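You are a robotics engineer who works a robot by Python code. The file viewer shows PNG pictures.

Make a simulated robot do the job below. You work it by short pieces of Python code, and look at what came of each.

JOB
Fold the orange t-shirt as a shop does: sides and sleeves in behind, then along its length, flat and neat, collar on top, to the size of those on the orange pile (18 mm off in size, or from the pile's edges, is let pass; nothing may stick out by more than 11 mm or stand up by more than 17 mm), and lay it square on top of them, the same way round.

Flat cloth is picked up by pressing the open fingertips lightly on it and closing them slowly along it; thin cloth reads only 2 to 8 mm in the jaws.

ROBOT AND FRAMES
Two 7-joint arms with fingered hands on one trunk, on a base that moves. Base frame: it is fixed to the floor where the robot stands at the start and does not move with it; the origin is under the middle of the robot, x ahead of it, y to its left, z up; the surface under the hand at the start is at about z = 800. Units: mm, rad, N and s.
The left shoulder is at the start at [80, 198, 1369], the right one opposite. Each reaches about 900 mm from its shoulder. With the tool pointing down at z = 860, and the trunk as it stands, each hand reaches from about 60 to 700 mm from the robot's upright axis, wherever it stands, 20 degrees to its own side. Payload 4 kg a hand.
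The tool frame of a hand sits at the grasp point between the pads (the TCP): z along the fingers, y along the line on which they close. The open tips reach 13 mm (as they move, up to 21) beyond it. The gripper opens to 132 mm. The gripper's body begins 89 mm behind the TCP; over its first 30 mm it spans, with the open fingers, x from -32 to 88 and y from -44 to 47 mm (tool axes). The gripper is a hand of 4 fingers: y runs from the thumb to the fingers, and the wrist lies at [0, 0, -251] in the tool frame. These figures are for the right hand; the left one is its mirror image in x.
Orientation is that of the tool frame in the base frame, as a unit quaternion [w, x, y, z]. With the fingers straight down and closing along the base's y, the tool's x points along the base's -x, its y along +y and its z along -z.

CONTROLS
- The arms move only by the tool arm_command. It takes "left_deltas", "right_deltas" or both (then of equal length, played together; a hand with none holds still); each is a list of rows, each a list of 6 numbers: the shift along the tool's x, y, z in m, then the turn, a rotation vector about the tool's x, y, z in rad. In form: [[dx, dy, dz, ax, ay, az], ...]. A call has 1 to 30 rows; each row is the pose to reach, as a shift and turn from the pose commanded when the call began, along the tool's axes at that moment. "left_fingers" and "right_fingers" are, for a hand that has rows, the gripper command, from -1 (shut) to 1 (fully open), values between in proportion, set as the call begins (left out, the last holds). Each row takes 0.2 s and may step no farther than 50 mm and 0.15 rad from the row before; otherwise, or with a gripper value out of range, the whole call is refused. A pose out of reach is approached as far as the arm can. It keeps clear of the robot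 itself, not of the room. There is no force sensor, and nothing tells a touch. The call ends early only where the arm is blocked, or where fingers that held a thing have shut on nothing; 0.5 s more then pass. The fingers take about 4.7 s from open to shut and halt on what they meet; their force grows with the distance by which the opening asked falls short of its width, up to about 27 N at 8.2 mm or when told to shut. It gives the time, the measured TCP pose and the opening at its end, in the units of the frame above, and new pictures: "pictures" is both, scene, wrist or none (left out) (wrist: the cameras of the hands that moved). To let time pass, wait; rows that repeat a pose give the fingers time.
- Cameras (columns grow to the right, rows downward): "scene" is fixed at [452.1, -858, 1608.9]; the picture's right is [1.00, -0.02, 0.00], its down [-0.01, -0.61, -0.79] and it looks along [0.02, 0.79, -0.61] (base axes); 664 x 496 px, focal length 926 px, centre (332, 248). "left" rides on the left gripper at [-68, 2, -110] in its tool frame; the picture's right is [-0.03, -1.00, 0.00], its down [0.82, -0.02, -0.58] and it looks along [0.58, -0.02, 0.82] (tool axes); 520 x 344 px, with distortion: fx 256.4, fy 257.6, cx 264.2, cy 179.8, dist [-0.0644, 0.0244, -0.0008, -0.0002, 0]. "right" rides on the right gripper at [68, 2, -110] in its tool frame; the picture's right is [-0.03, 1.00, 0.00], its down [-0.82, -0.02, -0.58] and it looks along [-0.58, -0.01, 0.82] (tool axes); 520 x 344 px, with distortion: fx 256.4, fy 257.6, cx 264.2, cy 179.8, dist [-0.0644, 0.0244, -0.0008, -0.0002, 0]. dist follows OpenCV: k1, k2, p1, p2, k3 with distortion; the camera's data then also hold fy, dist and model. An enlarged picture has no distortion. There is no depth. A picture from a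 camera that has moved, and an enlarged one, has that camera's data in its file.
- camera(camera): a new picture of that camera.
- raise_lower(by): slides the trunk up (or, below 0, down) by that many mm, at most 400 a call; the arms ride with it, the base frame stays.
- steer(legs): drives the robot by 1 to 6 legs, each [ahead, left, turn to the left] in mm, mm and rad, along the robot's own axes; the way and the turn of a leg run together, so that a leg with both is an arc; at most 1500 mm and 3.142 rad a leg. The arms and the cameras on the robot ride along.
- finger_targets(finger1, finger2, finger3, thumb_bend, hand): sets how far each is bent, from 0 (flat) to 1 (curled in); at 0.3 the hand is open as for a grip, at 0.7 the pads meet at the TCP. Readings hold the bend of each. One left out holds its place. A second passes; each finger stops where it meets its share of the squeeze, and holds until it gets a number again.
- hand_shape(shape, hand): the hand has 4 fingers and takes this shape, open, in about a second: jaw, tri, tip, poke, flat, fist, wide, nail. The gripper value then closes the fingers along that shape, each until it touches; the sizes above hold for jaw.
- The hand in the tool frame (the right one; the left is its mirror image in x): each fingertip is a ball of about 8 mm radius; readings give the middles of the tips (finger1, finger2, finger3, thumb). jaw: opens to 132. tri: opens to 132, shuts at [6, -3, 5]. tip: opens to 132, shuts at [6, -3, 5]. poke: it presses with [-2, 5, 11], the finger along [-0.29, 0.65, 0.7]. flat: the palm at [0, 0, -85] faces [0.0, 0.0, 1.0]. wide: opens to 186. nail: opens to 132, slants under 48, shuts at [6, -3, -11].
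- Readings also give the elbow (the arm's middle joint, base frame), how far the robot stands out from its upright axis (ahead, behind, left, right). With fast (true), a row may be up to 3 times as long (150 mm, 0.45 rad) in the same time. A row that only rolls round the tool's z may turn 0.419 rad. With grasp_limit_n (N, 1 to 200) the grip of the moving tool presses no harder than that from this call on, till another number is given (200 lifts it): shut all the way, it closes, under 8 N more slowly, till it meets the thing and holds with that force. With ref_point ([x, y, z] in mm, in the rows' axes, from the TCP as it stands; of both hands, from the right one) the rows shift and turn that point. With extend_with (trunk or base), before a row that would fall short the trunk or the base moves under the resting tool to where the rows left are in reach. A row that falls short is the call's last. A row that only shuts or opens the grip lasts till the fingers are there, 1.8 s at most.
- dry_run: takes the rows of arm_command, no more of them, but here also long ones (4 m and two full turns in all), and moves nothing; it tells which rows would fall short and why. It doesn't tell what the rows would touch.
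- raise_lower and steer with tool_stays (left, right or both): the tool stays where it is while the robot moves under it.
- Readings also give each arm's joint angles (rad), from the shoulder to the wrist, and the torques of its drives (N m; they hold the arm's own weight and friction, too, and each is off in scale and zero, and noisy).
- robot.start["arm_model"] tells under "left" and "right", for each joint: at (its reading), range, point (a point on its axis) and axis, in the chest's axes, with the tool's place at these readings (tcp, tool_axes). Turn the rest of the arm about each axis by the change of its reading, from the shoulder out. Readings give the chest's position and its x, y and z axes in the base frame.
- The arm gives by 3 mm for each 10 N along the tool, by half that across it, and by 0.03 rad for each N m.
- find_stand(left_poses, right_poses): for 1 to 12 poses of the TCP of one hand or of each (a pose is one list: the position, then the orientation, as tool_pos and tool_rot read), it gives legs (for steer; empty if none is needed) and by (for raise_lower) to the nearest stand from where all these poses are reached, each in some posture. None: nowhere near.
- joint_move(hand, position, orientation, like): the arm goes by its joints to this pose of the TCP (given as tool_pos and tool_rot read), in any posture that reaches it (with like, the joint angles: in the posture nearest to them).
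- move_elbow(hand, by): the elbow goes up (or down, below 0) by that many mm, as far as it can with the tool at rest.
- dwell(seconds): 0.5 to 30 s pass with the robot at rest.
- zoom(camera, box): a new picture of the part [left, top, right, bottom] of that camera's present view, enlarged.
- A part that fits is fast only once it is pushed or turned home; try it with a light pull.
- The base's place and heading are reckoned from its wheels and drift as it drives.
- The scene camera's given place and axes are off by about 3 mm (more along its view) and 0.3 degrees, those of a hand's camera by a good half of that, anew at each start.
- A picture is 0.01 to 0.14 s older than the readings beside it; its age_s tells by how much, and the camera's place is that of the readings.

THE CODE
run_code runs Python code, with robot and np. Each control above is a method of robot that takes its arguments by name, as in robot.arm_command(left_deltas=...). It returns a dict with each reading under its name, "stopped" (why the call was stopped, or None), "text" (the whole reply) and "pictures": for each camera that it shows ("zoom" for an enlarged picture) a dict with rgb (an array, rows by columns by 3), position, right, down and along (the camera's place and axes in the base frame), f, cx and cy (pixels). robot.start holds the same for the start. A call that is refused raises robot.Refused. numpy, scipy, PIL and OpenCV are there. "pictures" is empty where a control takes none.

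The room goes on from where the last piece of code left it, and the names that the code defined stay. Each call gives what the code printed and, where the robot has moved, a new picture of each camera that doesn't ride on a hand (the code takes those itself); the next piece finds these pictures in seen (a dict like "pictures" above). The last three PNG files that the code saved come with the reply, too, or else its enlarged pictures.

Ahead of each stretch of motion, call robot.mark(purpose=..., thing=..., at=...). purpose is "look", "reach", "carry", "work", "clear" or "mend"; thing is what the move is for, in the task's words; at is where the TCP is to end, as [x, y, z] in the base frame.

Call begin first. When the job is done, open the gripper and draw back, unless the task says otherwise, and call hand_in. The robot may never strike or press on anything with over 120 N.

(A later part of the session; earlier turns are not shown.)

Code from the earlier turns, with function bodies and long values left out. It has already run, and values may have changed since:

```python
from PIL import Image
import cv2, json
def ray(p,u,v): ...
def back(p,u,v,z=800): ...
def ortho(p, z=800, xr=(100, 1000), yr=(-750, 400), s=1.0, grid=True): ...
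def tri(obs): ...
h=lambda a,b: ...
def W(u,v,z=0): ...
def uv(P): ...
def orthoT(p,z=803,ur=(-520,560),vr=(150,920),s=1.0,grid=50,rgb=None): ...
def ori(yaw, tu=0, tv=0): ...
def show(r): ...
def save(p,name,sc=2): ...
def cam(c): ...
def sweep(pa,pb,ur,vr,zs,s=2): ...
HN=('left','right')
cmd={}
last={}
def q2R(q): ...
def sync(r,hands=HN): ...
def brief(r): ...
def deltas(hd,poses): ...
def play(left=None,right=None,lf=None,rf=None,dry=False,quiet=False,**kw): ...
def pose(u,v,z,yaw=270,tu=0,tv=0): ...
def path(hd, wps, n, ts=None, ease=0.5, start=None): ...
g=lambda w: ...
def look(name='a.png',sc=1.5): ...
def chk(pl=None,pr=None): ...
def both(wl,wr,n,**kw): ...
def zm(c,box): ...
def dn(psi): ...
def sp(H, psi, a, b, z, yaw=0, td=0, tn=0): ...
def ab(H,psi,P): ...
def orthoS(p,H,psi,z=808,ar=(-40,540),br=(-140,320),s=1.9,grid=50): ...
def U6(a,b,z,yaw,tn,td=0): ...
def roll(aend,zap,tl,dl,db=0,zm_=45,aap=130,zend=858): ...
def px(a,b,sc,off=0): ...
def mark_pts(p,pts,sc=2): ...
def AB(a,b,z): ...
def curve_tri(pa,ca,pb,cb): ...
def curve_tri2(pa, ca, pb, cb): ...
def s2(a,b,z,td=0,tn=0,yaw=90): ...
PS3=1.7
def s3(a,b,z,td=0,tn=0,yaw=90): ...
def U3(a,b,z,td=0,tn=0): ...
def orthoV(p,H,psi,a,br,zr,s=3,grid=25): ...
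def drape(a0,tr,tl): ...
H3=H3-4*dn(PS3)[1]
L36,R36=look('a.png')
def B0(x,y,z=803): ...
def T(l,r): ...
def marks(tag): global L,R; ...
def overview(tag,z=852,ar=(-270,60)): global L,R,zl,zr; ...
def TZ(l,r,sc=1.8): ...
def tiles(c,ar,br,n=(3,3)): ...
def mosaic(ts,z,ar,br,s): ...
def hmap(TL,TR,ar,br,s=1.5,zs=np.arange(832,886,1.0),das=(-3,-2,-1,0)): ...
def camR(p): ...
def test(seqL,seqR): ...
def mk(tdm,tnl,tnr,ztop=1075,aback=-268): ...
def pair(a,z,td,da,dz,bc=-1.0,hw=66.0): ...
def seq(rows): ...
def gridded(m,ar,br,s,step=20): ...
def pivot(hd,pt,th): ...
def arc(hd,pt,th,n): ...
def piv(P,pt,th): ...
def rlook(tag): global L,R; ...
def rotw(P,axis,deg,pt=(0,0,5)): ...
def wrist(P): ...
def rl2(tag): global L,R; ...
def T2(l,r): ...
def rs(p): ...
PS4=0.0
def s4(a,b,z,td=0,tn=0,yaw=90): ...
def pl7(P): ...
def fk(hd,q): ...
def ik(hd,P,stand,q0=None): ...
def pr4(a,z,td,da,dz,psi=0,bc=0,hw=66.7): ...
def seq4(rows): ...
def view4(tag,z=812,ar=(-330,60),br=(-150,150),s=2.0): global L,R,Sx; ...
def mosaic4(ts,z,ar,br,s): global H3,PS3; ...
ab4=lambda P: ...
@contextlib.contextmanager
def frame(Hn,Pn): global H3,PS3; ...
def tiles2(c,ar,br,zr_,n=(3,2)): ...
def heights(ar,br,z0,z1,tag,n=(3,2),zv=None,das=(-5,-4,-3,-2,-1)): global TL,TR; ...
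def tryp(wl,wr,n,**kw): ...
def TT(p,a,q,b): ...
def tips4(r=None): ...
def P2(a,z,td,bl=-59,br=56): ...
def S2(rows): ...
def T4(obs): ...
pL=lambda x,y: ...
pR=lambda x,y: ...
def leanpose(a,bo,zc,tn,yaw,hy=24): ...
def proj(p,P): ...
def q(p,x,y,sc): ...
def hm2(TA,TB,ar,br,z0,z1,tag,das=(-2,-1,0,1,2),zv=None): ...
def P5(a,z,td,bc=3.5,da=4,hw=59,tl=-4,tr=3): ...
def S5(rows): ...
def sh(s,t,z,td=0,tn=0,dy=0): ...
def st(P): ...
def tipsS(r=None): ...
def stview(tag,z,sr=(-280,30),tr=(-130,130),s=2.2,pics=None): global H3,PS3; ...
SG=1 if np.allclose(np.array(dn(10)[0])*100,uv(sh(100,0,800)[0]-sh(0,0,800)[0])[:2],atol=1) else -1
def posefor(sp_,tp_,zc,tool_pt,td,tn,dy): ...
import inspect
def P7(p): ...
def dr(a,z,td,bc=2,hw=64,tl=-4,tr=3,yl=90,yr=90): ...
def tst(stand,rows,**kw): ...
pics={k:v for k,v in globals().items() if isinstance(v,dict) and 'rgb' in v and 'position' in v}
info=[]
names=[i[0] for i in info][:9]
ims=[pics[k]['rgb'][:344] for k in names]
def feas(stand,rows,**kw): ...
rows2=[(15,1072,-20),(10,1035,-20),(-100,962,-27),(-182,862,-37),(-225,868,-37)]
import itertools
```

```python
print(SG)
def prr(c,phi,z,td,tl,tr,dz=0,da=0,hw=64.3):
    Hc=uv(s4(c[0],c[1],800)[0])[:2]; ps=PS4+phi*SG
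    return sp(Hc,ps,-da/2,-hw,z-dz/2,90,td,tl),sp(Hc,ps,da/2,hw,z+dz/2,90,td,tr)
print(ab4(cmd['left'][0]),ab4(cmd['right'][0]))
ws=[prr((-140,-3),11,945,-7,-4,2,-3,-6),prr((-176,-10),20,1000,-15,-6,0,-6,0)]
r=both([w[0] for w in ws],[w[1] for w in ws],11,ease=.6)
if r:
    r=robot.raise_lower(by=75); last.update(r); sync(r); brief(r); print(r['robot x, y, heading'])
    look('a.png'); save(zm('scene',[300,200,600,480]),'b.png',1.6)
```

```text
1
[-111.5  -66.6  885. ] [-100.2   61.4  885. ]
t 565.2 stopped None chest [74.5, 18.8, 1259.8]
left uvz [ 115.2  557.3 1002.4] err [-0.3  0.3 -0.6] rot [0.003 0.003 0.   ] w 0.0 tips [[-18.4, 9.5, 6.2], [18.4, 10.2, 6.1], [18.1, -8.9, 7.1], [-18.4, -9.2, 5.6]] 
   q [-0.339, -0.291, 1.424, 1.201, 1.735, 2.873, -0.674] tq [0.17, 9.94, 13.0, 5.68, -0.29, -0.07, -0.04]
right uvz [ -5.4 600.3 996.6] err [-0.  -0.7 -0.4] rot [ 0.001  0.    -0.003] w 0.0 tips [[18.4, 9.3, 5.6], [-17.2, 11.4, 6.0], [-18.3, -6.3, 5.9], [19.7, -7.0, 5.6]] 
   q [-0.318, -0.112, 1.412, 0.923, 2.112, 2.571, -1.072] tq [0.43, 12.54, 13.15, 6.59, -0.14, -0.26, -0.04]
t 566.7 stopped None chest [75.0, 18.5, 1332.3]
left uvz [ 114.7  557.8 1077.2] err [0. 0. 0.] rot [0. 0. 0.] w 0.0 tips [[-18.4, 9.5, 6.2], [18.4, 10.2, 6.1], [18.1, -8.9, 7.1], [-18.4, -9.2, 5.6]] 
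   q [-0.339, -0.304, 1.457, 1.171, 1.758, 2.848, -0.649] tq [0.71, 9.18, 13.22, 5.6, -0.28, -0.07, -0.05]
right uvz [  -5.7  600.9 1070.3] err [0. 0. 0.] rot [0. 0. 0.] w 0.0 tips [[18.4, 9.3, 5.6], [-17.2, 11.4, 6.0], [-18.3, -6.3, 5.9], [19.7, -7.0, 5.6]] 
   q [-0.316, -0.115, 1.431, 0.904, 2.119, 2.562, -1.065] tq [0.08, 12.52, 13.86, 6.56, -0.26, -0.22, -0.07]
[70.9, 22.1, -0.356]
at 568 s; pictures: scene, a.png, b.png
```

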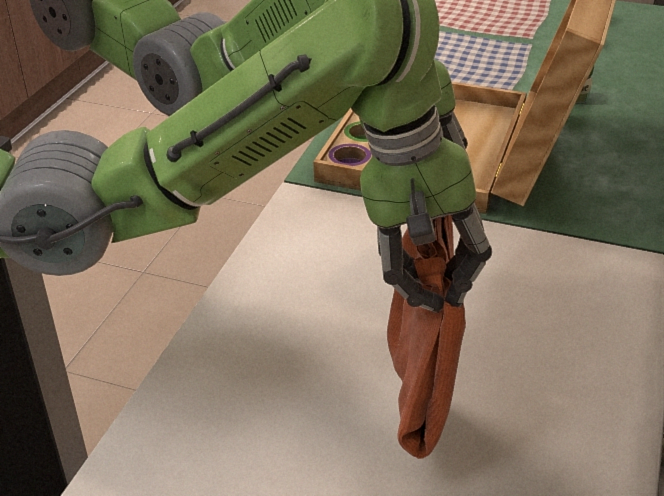

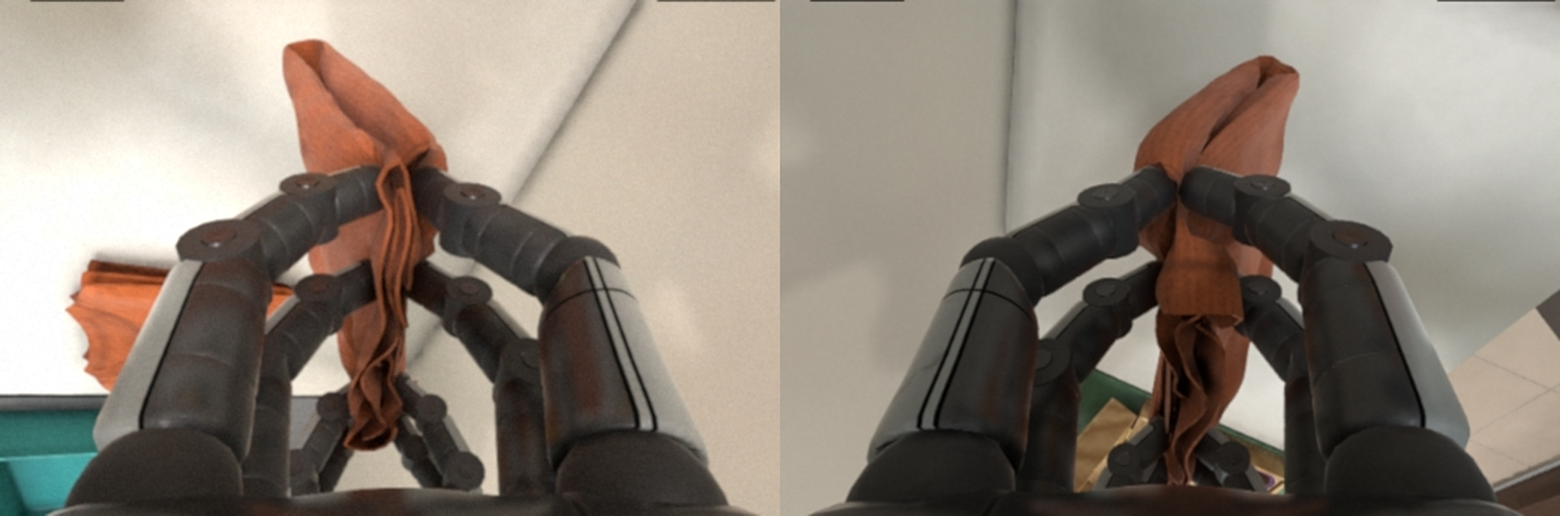

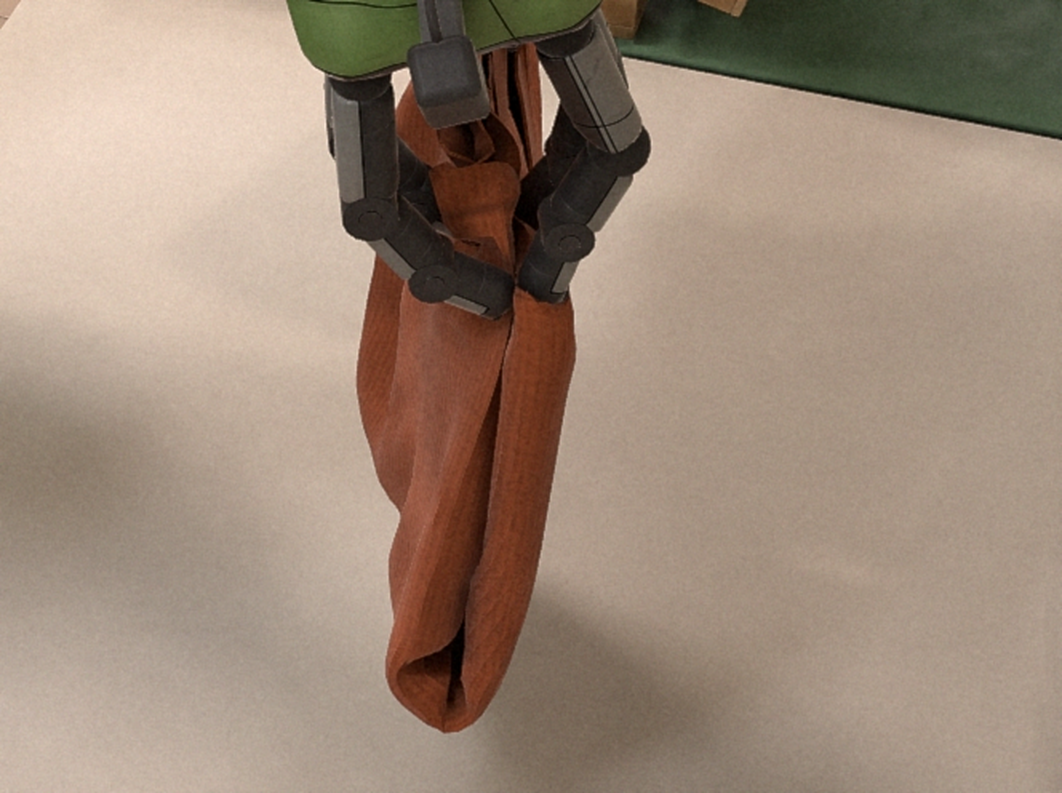

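```python
zs=zm('scene',[375,400,455,470]); zr=zm('right',[290,20,370,80]); zl=zm('left',[165,10,245,70])
Image.fromarray(np.hstack([cv2.resize(zs['rgb'],(464,347)),zl['rgb'],zr['rgb']])).save('a.png'); print(zs['rgb'].shape)
Hc=uv(s4(-176,-10,800)[0])[:2]; psc=PS4+20
abc=lambda P: ab(Hc,psc,np.array(P,float))
for hd in HN:
    P=np.array(last[hd+'_tool_pos']); R_=q2R(last[hd+'_tool_rot'])
    print(hd,[abc(P+R_@np.array(t)).tolist() for t in last[hd+'_fingertips']])
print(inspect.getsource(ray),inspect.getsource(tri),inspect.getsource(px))
```

```text
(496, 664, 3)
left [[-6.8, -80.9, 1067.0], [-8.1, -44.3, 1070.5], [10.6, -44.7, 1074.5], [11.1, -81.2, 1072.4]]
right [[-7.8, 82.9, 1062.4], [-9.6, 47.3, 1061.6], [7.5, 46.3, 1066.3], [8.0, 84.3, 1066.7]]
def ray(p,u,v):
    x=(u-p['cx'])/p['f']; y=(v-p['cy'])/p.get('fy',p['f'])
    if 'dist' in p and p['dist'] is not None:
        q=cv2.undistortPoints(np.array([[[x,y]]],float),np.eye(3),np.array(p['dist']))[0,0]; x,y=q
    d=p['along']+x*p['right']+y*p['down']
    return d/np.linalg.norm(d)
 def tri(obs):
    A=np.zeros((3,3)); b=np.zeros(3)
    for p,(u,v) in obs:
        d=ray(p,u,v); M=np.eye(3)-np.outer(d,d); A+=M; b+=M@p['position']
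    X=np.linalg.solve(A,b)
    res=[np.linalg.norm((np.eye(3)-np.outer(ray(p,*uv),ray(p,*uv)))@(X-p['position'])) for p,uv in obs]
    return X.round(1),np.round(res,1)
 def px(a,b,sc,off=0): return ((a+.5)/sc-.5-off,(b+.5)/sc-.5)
at 568 s; pictures: a.png
```

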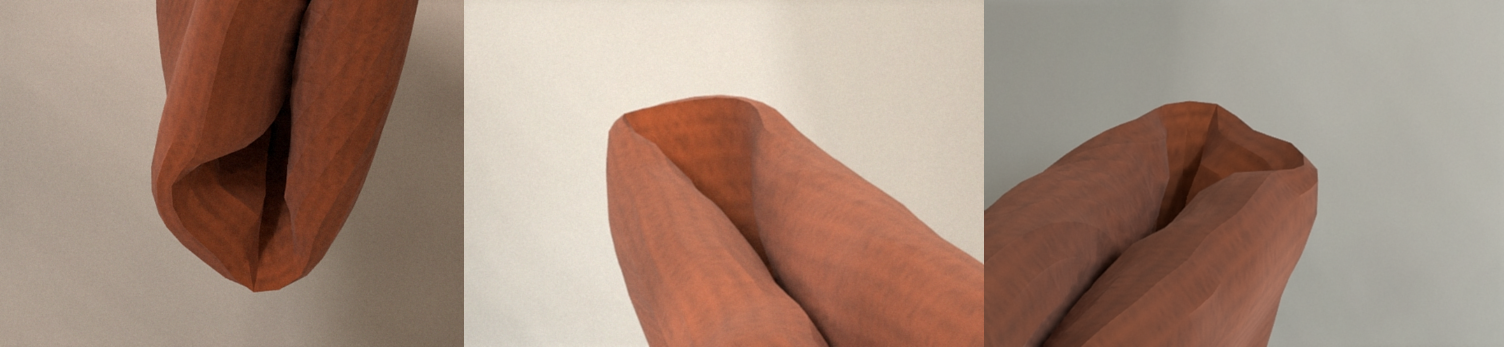

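```python
X,res=tri([(zs,px(254,290,464/664)),(zr,(1217-984,104))]); print(abc(X),res)
X,res=tri([(zs,px(172,192,464/664)),(zr,(1304-984,163))]); print(abc(X),res)
for z_ in (865,875,885): print(z_,abc(back(zl,690-464,99,float(z_))))
```

```text
[-12.3 102.6 876.1] [1.4 1.4]
[-29.3  96.2 898.9] [1.2 1.2]
865 [-16.3 -88.4 865. ]
875 [-16.7 -90.1 875. ]
885 [-17.  -91.9 885. ]
at 568 s; pictures: none, as the robot has not moved
```

```python
zl=zm('left',[195,80,345,310]); zr=zm('right',[195,90,345,330]); zs=zm('scene',[390,205,490,325])
print(zl['rgb'].shape)
def crop(p,x0,x1): return p['rgb'][:,x0:x1]
zl1=zm('left',[200,80,330,167]); zl2=zm('left',[190,160,320,247]); zl3=zm('left',[190,225,320,312])
zr1=zm('right',[215,90,345,177]); zr2=zm('right',[215,165,345,252]); zr3=zm('right',[205,240,335,327])
Image.fromarray(np.vstack([np.hstack([a['rgb'],b['rgb']]) for a,b in ((zl1,zr1),(zl2,zr2),(zl3,zr3))])).save('a.png'); save(zs,'b.png',1.5)
```

```text
(347, 520, 3)
at 568 s; pictures: a.png, b.png
```

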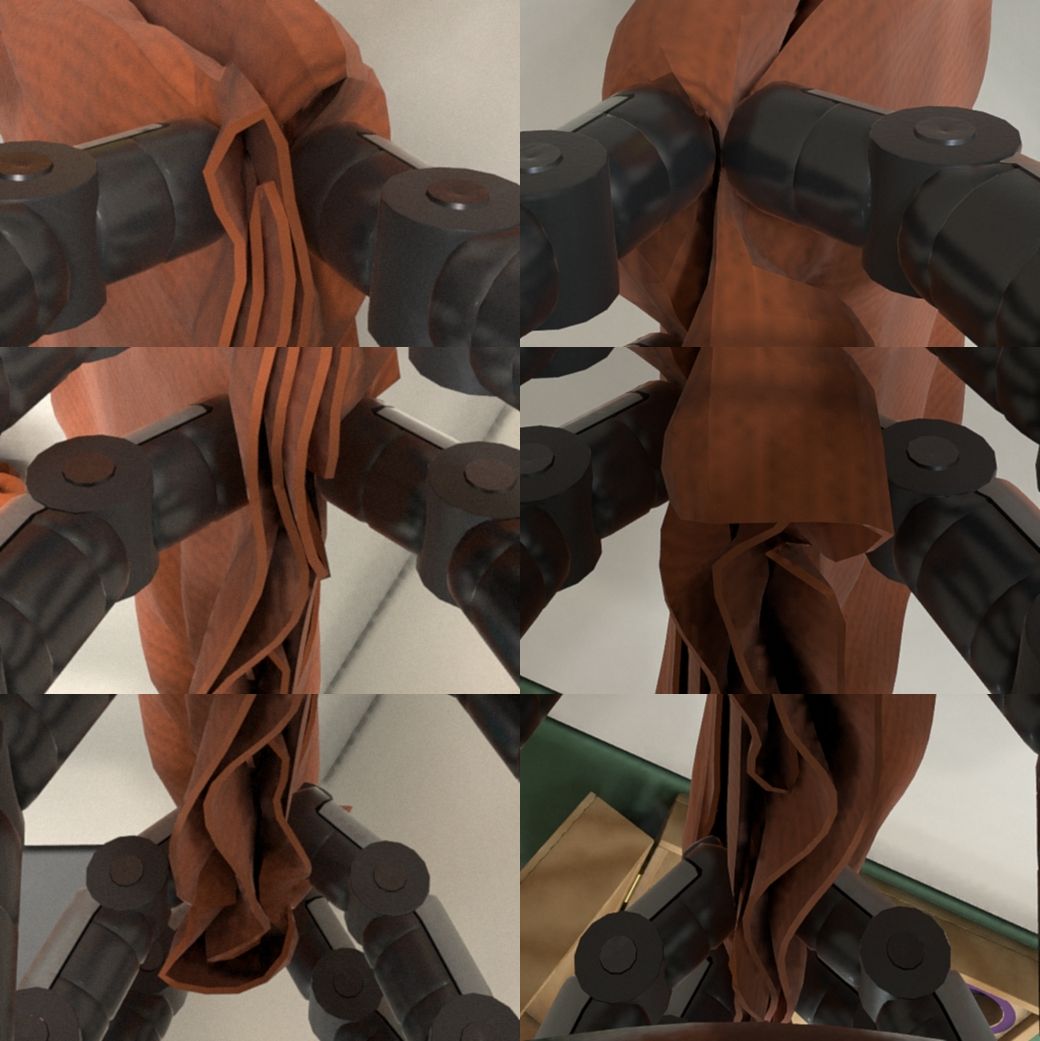

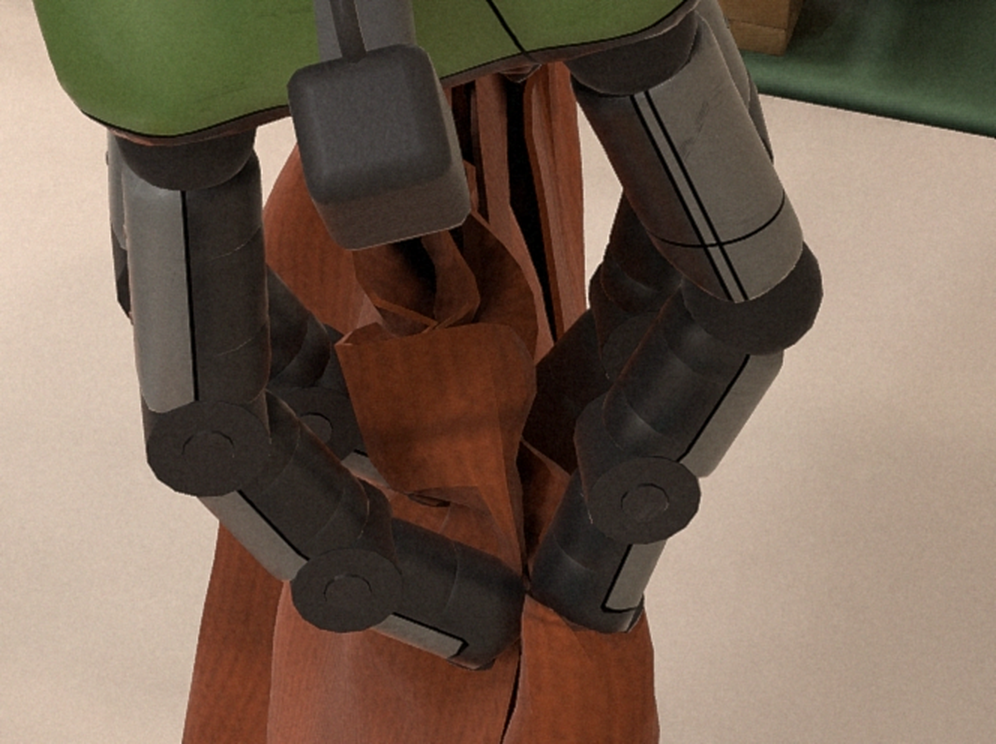

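```python
def toolc(hd,X): return (q2R(last[hd+'_tool_rot']).T@(X-np.array(last[hd+'_tool_pos']))).round(1)
X,res=tri([(zs,px(337,346,1.5)),(zr2,(891-520,537-347))]); print('R hem corner',abc(X),res,toolc('right',X))
X,res=tri([(zl3,(162,975-694)),(zr2,(891-520,537-347))]); print('R hem corner b',abc(X),res,toolc('right',X))
X,res=tri([(zl2,(327,576-347)),(zr3,(738-520,935-694))]); print('L flap corner',abc(X),res,toolc('left',X))
zl4=zm('left',[255,235,305,268]); zr4=zm('right',[225,255,285,295]); zl5=zm('left',[255,135,315,175]); zr5=zm('right',[225,135,285,175])
Image.fromarray(np.vstack([np.hstack([zl4['rgb'],zr4['rgb']]),np.hstack([zl5['rgb'],zr5['rgb']])])).resize((1560,1041),Image.LANCZOS).save('a.png')
```

```text
R hem corner [ -25.1   64.1 1098.8] [0.1 0.1] [ -0.5  16.7 -34. ]
R hem corner b [ -24.7   51.8 1085.4] [0.3 0.3] [-12.8  19.8 -20.9]
L flap corner [   2.7  -34.6 1087.3] [0. 0.] [29.5 -4.4 -6.3]
at 568 s; pictures: a.png
```

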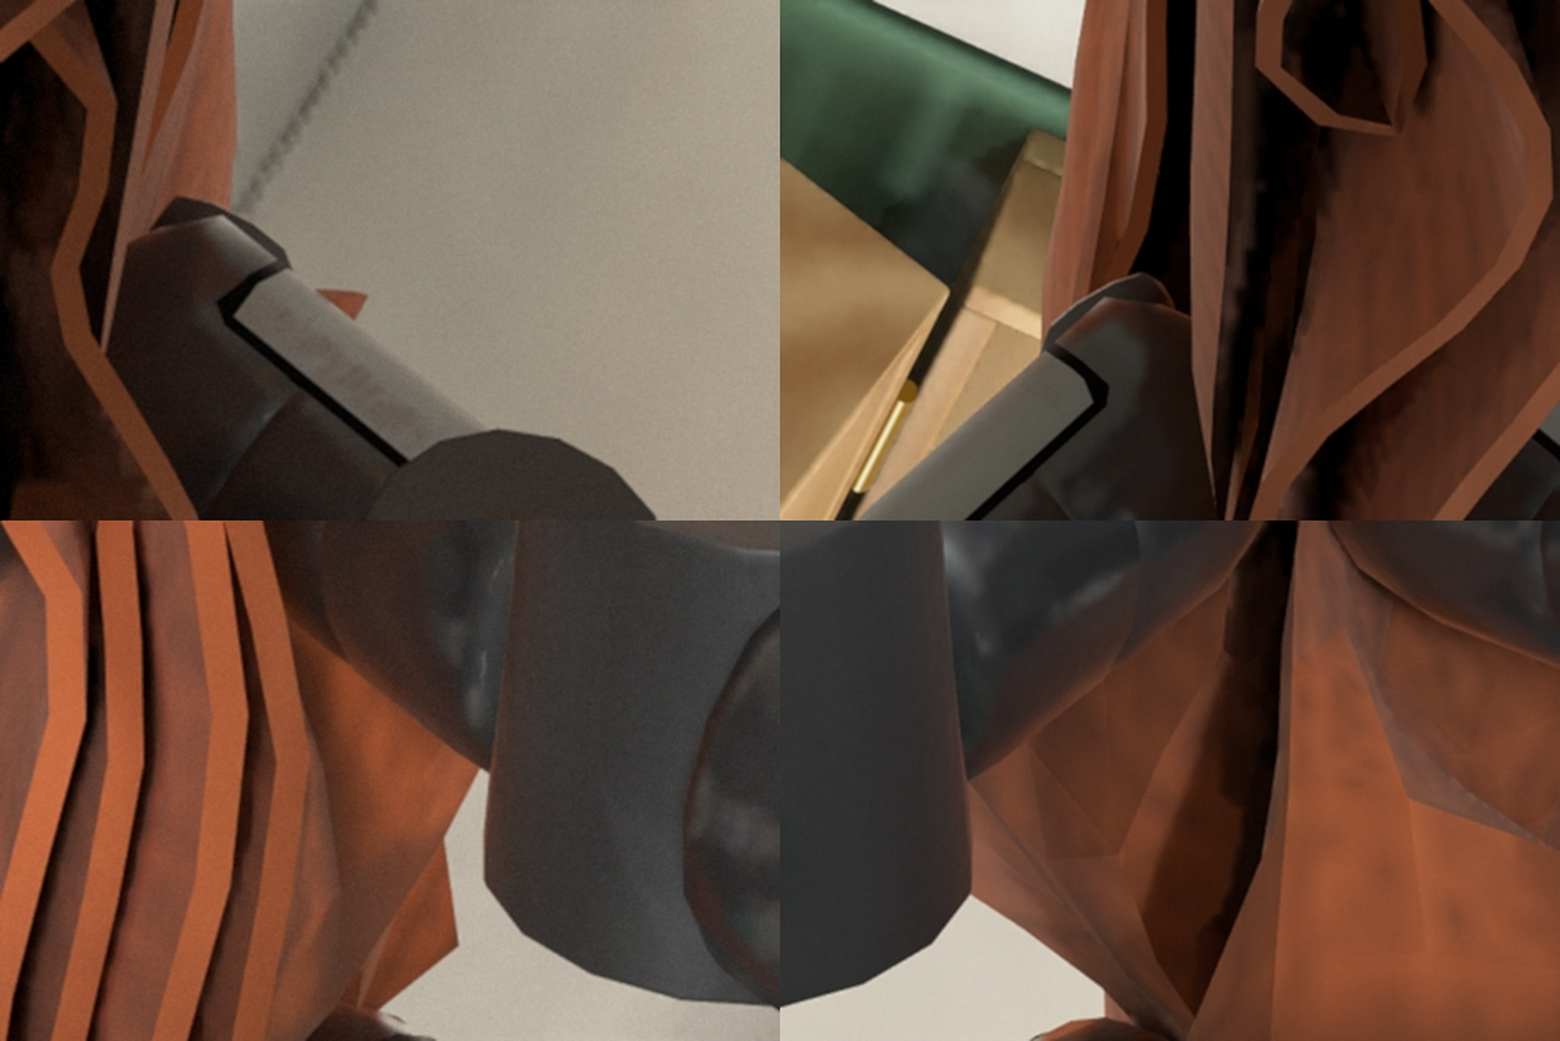

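```python
r=robot.steer(legs=[[-24.2,-76.8,-0.393]]); last.update(r); sync(r); brief(r); print(r['robot x, y, heading'], uv(np.array(r['robot x, y, heading'][:2]+[0])))
for hd in HN: print(hd,ab(H3,PS3,cmd[hd][0]),'y',uv(cmd[hd][1][:,1]).round(2),'z',uv(cmd[hd][1][:,2]).round(2))
L,R=look('a.png')
ar=(-270,60); br=(-140,140)
Image.fromarray(np.hstack([gridded(mosaic([p],837,ar,br,2.6),ar,br,2.6) for p in (L,R)])).save('b.png')
```

```text
t 570.3 stopped None chest [16.0, -32.9, 1332.3]
left uvz [-147.9  509.8 1077.1] err [0. 0. 0.] rot [0. 0. 0.] w 0.0 tips [[-18.4, 9.5, 6.2], [18.4, 10.2, 6.1], [18.1, -8.9, 7.1], [-19.7, -8.1, 6.7]] 
   q [-0.339, -0.302, 1.457, 1.171, 1.756, 2.848, -0.649] tq [0.09, 9.1, 13.15, 6.08, -0.17, -0.07, -0.08]
right uvz [-275.7  503.7 1070.5] err [0. 0. 0.] rot [0. 0. 0.] w 0.0 tips [[18.3, 9.0, 5.9], [-17.3, 11.4, 6.3], [-18.3, -6.3, 5.9], [17.6, -6.4, 6.2]] 
   q [-0.316, -0.113, 1.431, 0.904, 2.119, 2.562, -1.066] tq [0.48, 11.45, 13.83, 7.12, -0.28, -0.21, -0.03]
[12.1, -30.4, -0.749] [-24.42821194  21.76769307   0.        ]
left [ -77.6  -85.5 1077.1] y [ 0.03 -0.97 -0.26] z [-0.11  0.25 -0.96]
right [ -87.5   42.1 1070.5] y [ 0.04 -0.97 -0.26] z [-0.01  0.26 -0.97]
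at 571 s; pictures: scene, a.png, b.png
```

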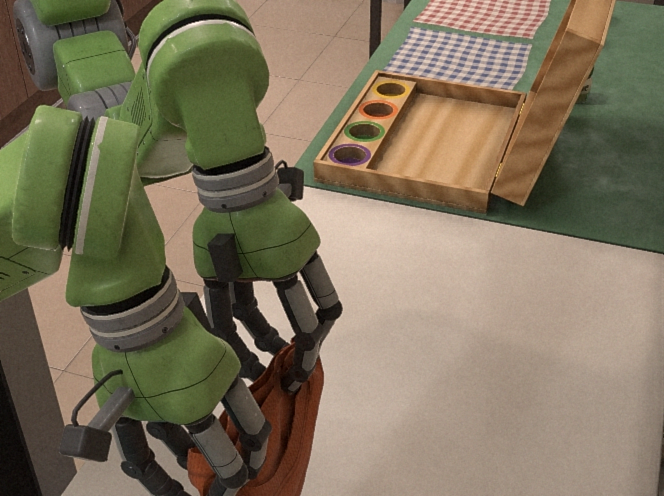

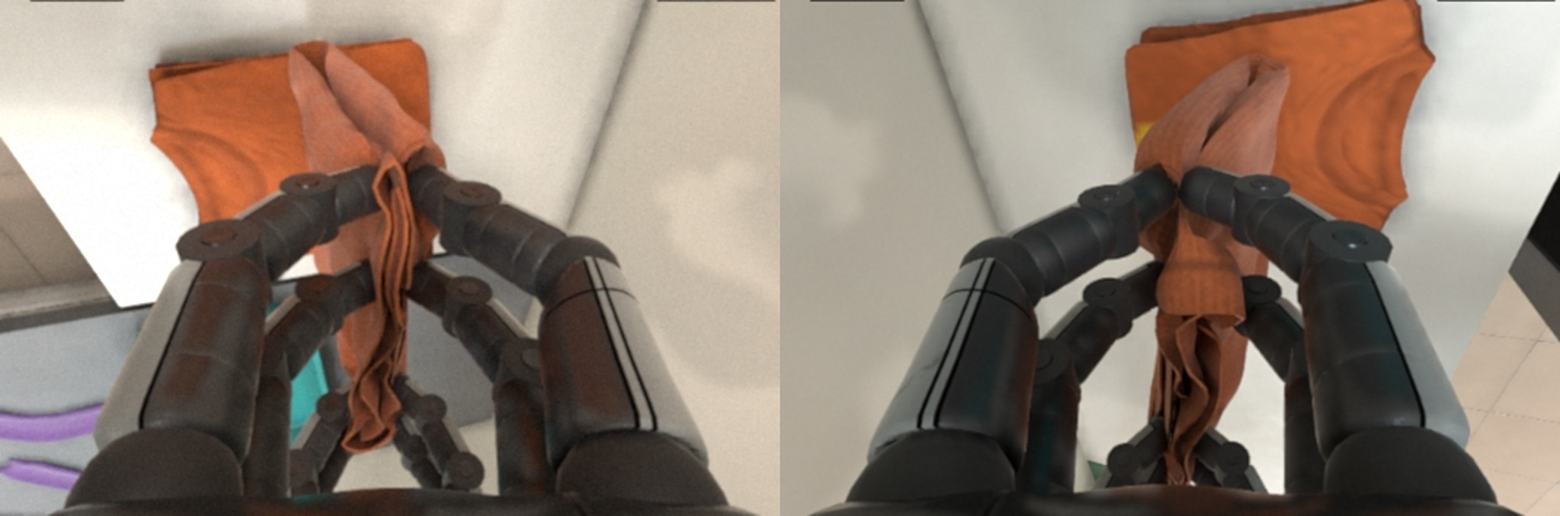

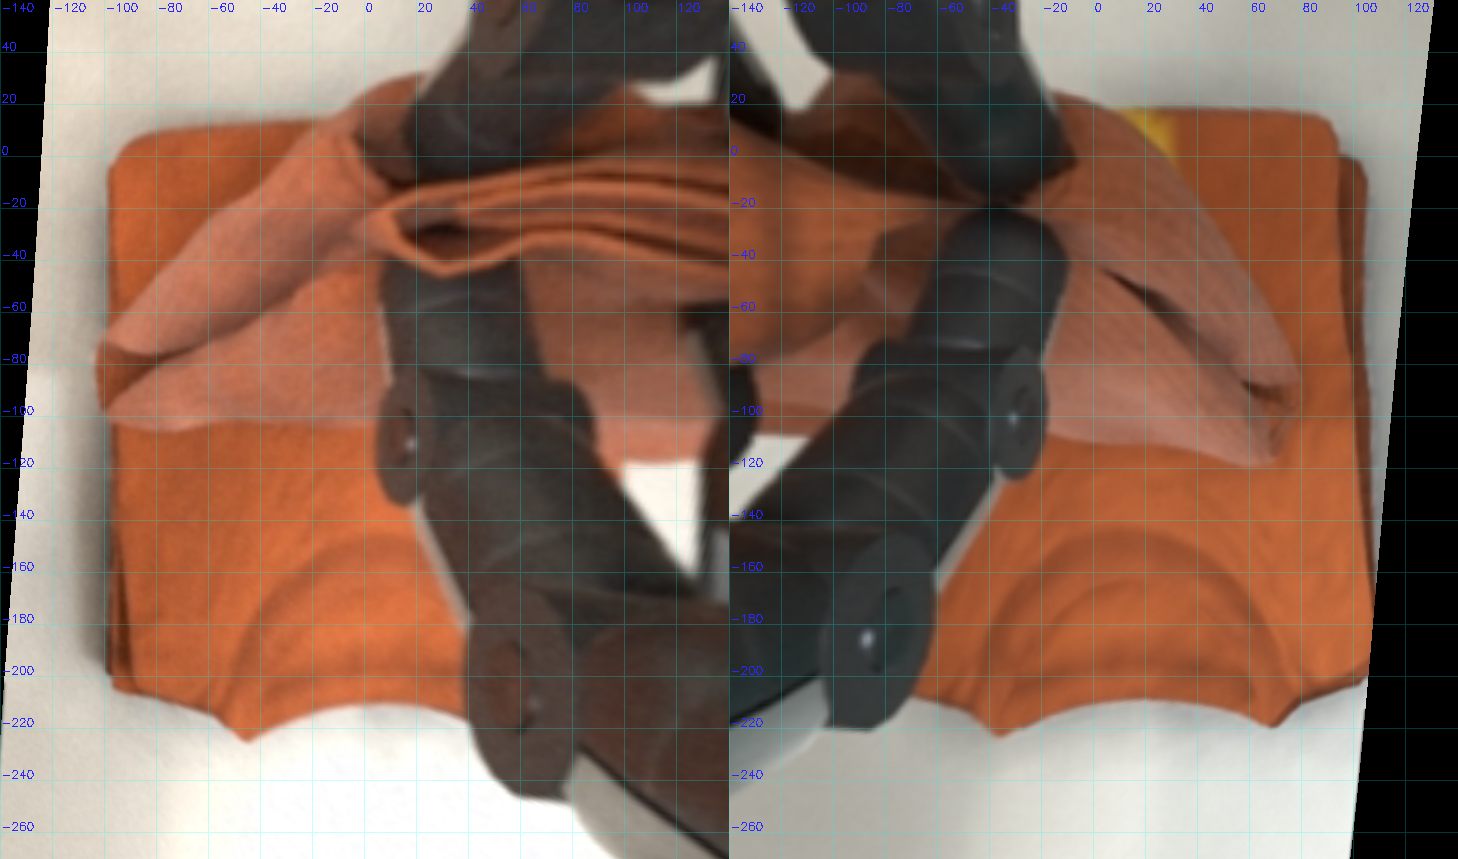

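```python
d_,n_=dn(PS3); HP=H3+15*d_-2*n_; PSP=PS3+1.8
def sP(a,b,z,td=0,tn=0,yaw=90): return sp(HP,PSP,a,b,z,yaw,td,tn)
abP=lambda P: ab(HP,PSP,np.array(P,float))
def dP(a,z,td,dz,da,tl,tr,bc=0,hw=64.2): return sP(a-da/2,bc-hw,z-dz/2,td,tl),sP(a+da/2,bc+hw,z+dz/2,td,tr)
def SP(rows):
    ps=[dP(*r_) for r_ in rows]; return [p[0] for p in ps],[p[1] for p in ps]
def tipsP(r=None):
    r=r or last
    for hd in HN:
        P=np.array(r[hd+'_tool_pos']); R_=q2R(r[hd+'_tool_rot'])
        print(hd,'a,b,z',[abP(P+R_@np.array(t)).tolist() for t in r[hd+'_fingertips']],'errz',round(P[2]-cmd[hd][0][2],1))
def viewP(tag,z=850,ar=(-290,50),br=(-140,140),s=2.6):
    global L,R
    L,R=look(tag+'.png')
    with frame(HP,PSP): Image.fromarray(np.hstack([gridded(mosaic([p],z,ar,br,s),ar,br,s) for p in (L,R)])).save(tag+'o.png')
rowsA=[(-20,1074,-19,-8,-3,-6,0,-6),(32,1066,-21,-9,0,-6,0,-1),(36,1029,-21,-9,0,-6,0),(-5,1019,-22,-9,1,-6,0),(-50,1007,-24,-8,3,-6,-1),(-95,977,-27,-7,5,-7,-2),(-135,935,-31,-5,7,-8,-4)]
rowsB=[(-170,890,-35,-2,8,-8,-6),(-192,865,-37,0,9,-8,-7),(-235,868,-38,0,9,-8,-7)]
wl,wr=SP(rowsA); print(chk(path('left',wl,30),path('right',wr,30)))
wl,wr=SP(rowsA+rowsB); print(chk(path('left',wl,30),path('right',wr,30)))
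print(abP(cmd['left'][0]),abP(cmd['right'][0]))
```

```text
(True, '')
(True, '')
[ -89.9  -86.4 1077.1] [-103.8   40.8 1070.5]
at 573 s; pictures: scene
```

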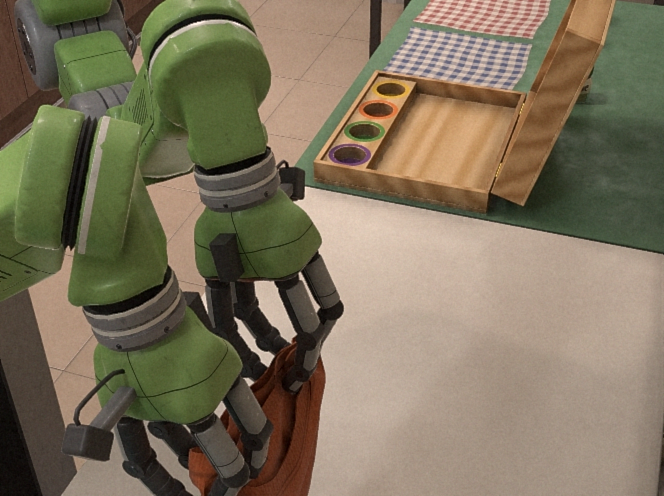

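```python
wl,wr=SP([(-25,1075,-19,-8,-4,-6,0,-7),(28,1066,-21,-9,0,-6,0,-2),(36,1031,-21,-9,0,-6,0,-2)])
r=both(wl,wr,13,ts=[4.5,9,13],ease=.7)
if r:
    viewP('a',z=830,ar=(-120,110))
```

```text
t 576.8 stopped None chest [14.6, -35.3, 1329.9]
left uvz [-161.9  635.4 1035.8] err [-1.7 -1.3  0.3] rot [-0.002  0.004 -0.003] w 0.0 tips [[-18.4, 9.5, 6.2], [18.4, 10.2, 6.1], [18.1, -8.9, 7.1], [-19.6, -9.8, 5.6]] 
   q [-0.227, 0.093, 1.045, 1.045, 2.143, 2.304, -0.227] tq [0.8, 13.4, 13.12, 6.58, -0.24, -0.44, 0.01]
right uvz [-290.1  643.6 1026.8] err [-1.6 -0.9  0.3] rot [-0.003  0.005  0.001] w 0.0 tips [[18.3, 9.0, 5.9], [-18.5, 11.3, 5.0], [-18.3, -6.3, 5.9], [17.6, -6.4, 6.2]] 
   q [-0.295, 0.429, 0.871, 0.705, 2.539, 2.009, -0.817] tq [0.16, 17.75, 14.39, 7.6, -0.16, -0.4, -0.02]
at 577 s; pictures: scene, a.png, ao.png
```

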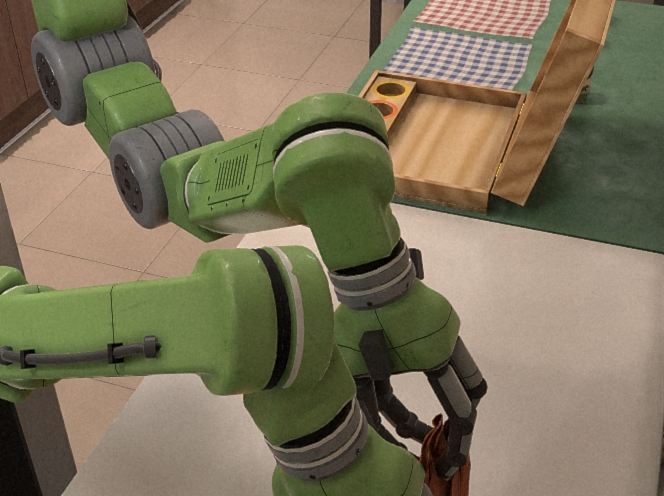

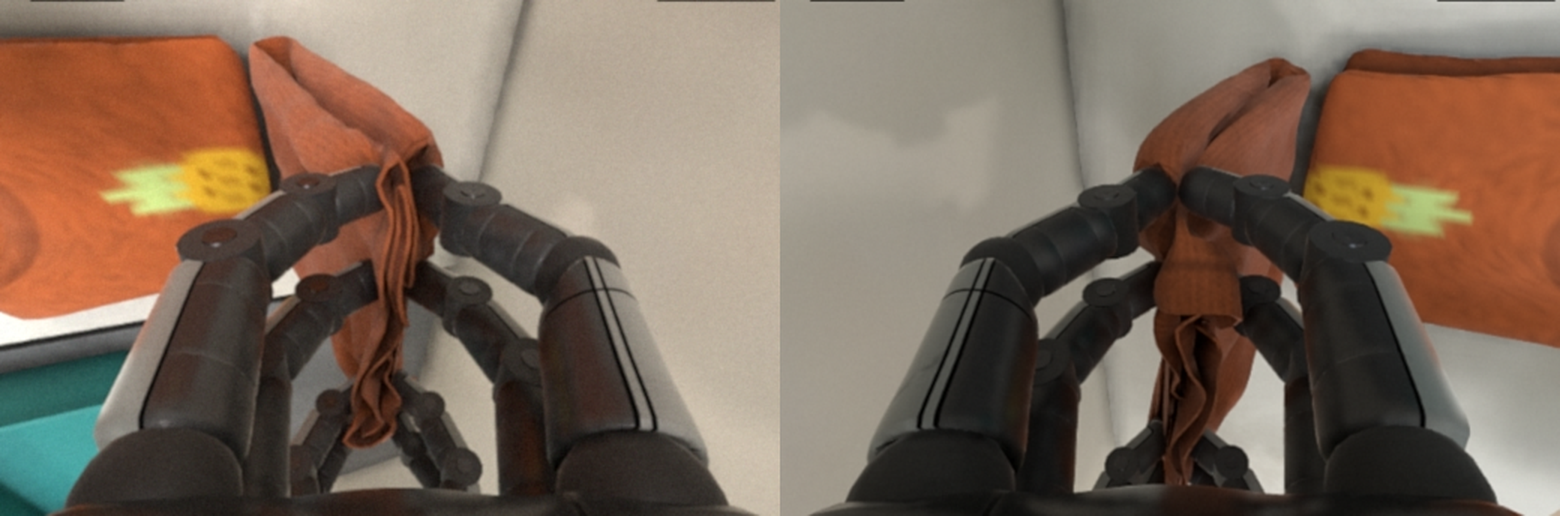

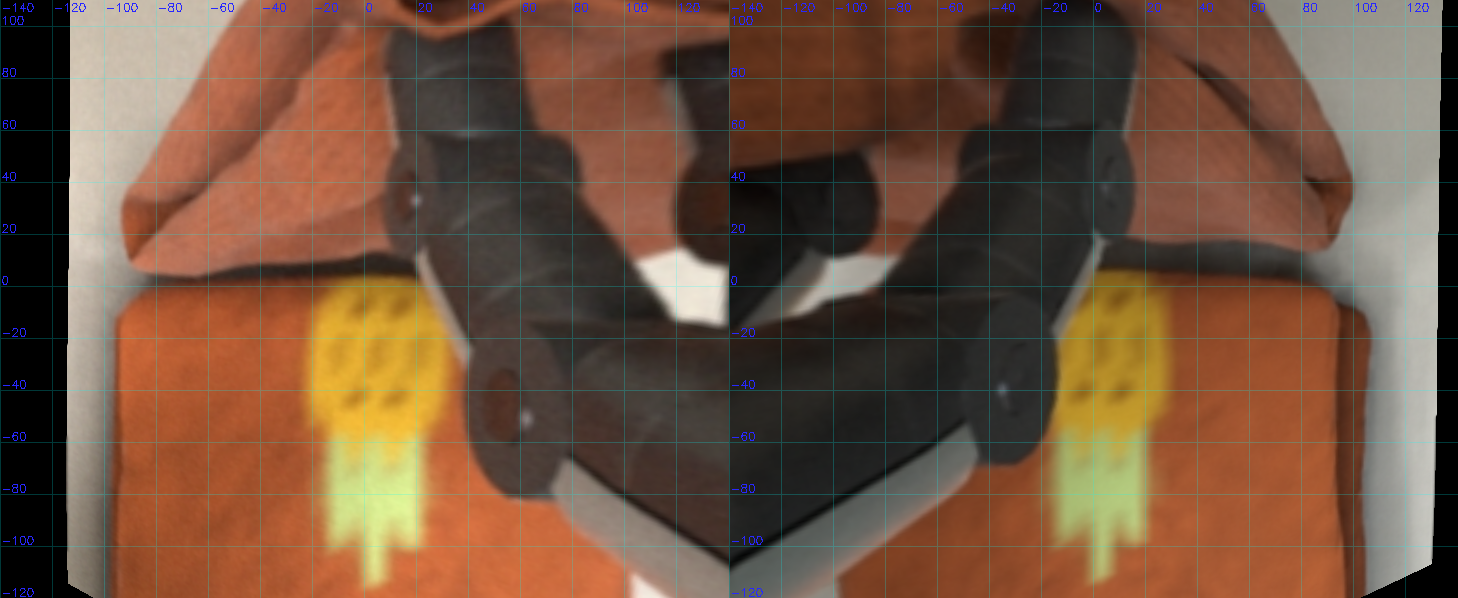

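```python
wl,wr=SP([(-5,1019,-22,-9,1,-6,0,-2),(-50,1005,-24,-8,3,-6,-1,-2),(-93,975,-27,-7,5,-7,-2,-1),(-130,936,-31,-5,7,-8,-4,0)])
r=both(wl,wr,16,ease=.5)
if r:
    viewP('a',z=852,ar=(-240,60))
```

```text
t 581.4 stopped None chest [12.7, -34.0, 1329.9]
left uvz [-174.2  465.9  938.4] err [-1.5 -1.8 -0.1] rot [ 0.001  0.004 -0.   ] w 0.0 tips [[-18.4, 9.5, 6.2], [17.7, 8.6, 6.7], [18.1, -8.9, 7.1], [-19.6, -9.8, 5.6]] 
   q [-0.637, -0.45, 0.887, 1.62, 2.051, 2.037, 0.297] tq [0.96, 6.95, 11.16, 6.44, -0.44, -0.36, -0.1]
right uvz [-301.8  480.9  933.5] err [-1.5 -1.5  0. ] rot [0.002 0.007 0.003] w 0.0 tips [[18.3, 9.0, 5.9], [-18.5, 11.3, 5.0], [-18.2, -8.2, 6.1], [19.2, -7.7, 6.2]] 
   q [-0.236, -0.463, 1.005, 1.457, 2.655, 1.758, -0.757] tq [0.22, 8.02, 12.3, 7.28, -0.32, -0.51, -0.06]
at 582 s; pictures: scene, a.png, ao.png
```

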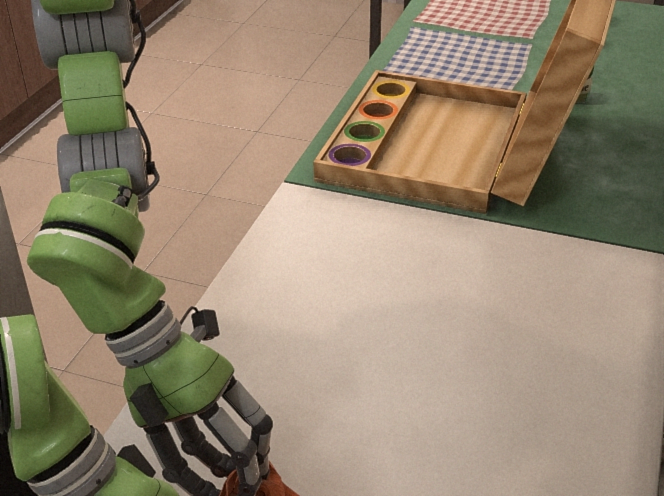

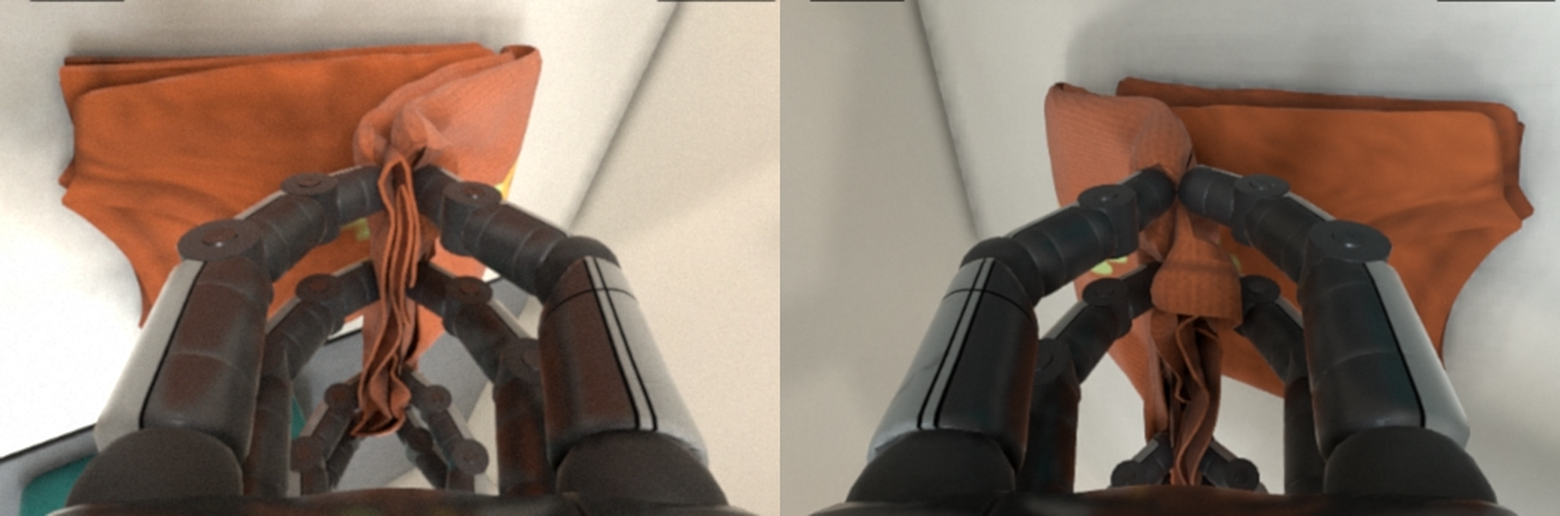

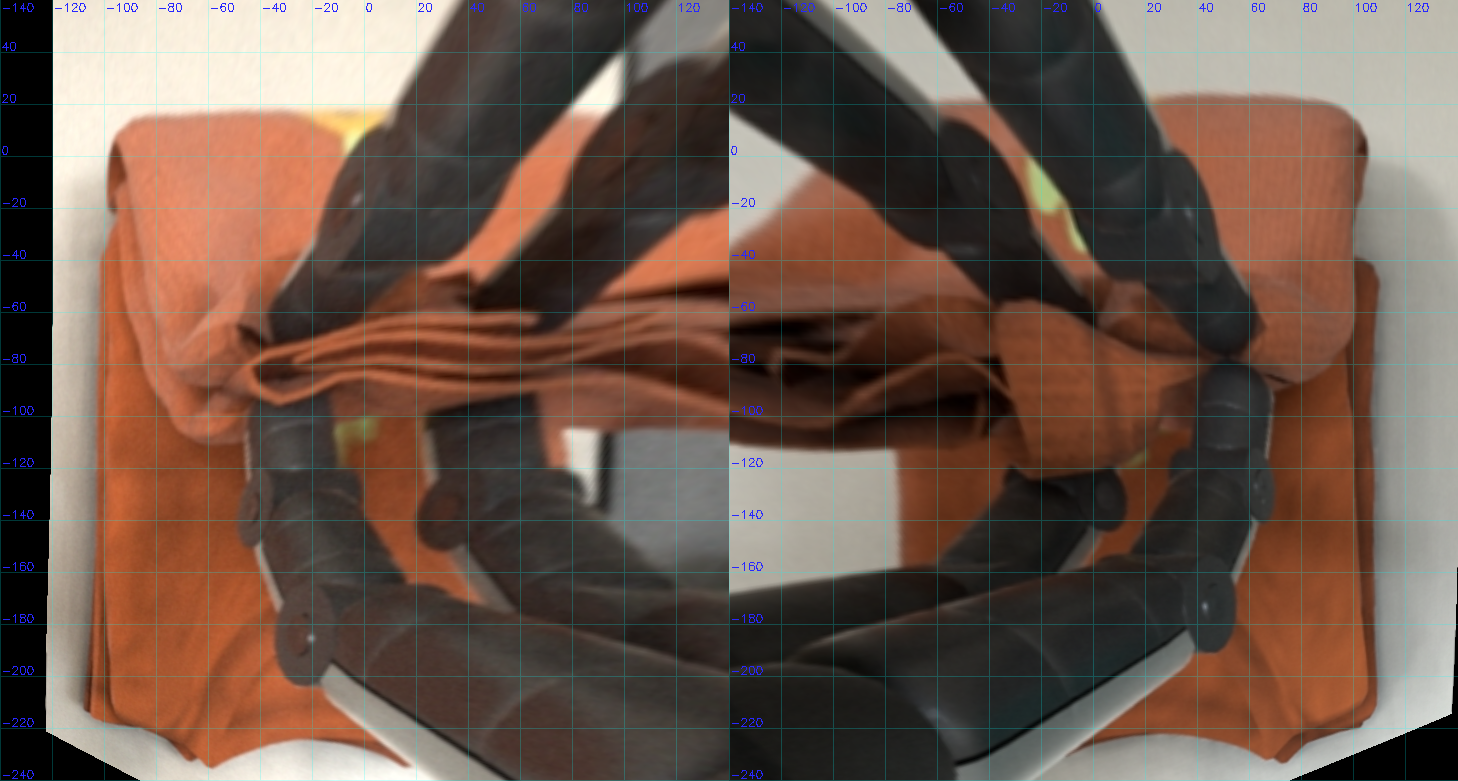

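```python
wl,wr=SP([(-166,903,-34,-2,8,-8,-6,1),(-188,873,-37,0,8,-8,-7,1),(-195,864,-37,0,8,-8,-7,1)])
r=both(wl,wr,10,ease=.6)
if r:
    tipsP(); viewP('a',z=855,ar=(-270,50))
```

```text
t 584.2 stopped None chest [12.0, -33.4, 1329.9]
left uvz [-178.9  400.6  864.8] err [-1.2 -1.7  0.8] rot [ 0.005  0.004 -0.   ] w 0.0 tips [[-18.4, 9.5, 6.2], [17.7, 8.6, 6.7], [18.1, -8.9, 7.1], [-19.6, -9.8, 5.6]] 
   q [-0.908, -0.499, 0.682, 1.637, 1.962, 1.85, 0.716] tq [0.84, 4.0, 9.36, 6.66, -0.33, -0.11, -0.08]
right uvz [-306.8  416.   864.6] err [-1.5 -2.1  0.6] rot [-0.004  0.003  0.001] w 0.0 tips [[18.3, 9.0, 5.9], [-18.5, 11.3, 5.0], [-18.2, -8.2, 6.1], [19.2, -7.7, 6.2]] 
   q [-0.204, -0.705, 0.792, 1.684, 2.824, 1.307, -0.628] tq [0.27, 2.21, 8.76, 6.95, -0.33, -0.36, -0.05]
left a,b,z [[-203.9, -79.1, 851.9], [-204.4, -43.3, 856.6], [-190.2, -43.6, 866.7], [-188.7, -81.2, 863.7]] errz 0.8
right a,b,z [[-197.5, 85.8, 856.5], [-198.5, 49.2, 851.8], [-182.3, 48.9, 862.7], [-184.1, 86.1, 866.5]] errz 0.6
at 584 s; pictures: scene, a.png, ao.png
```

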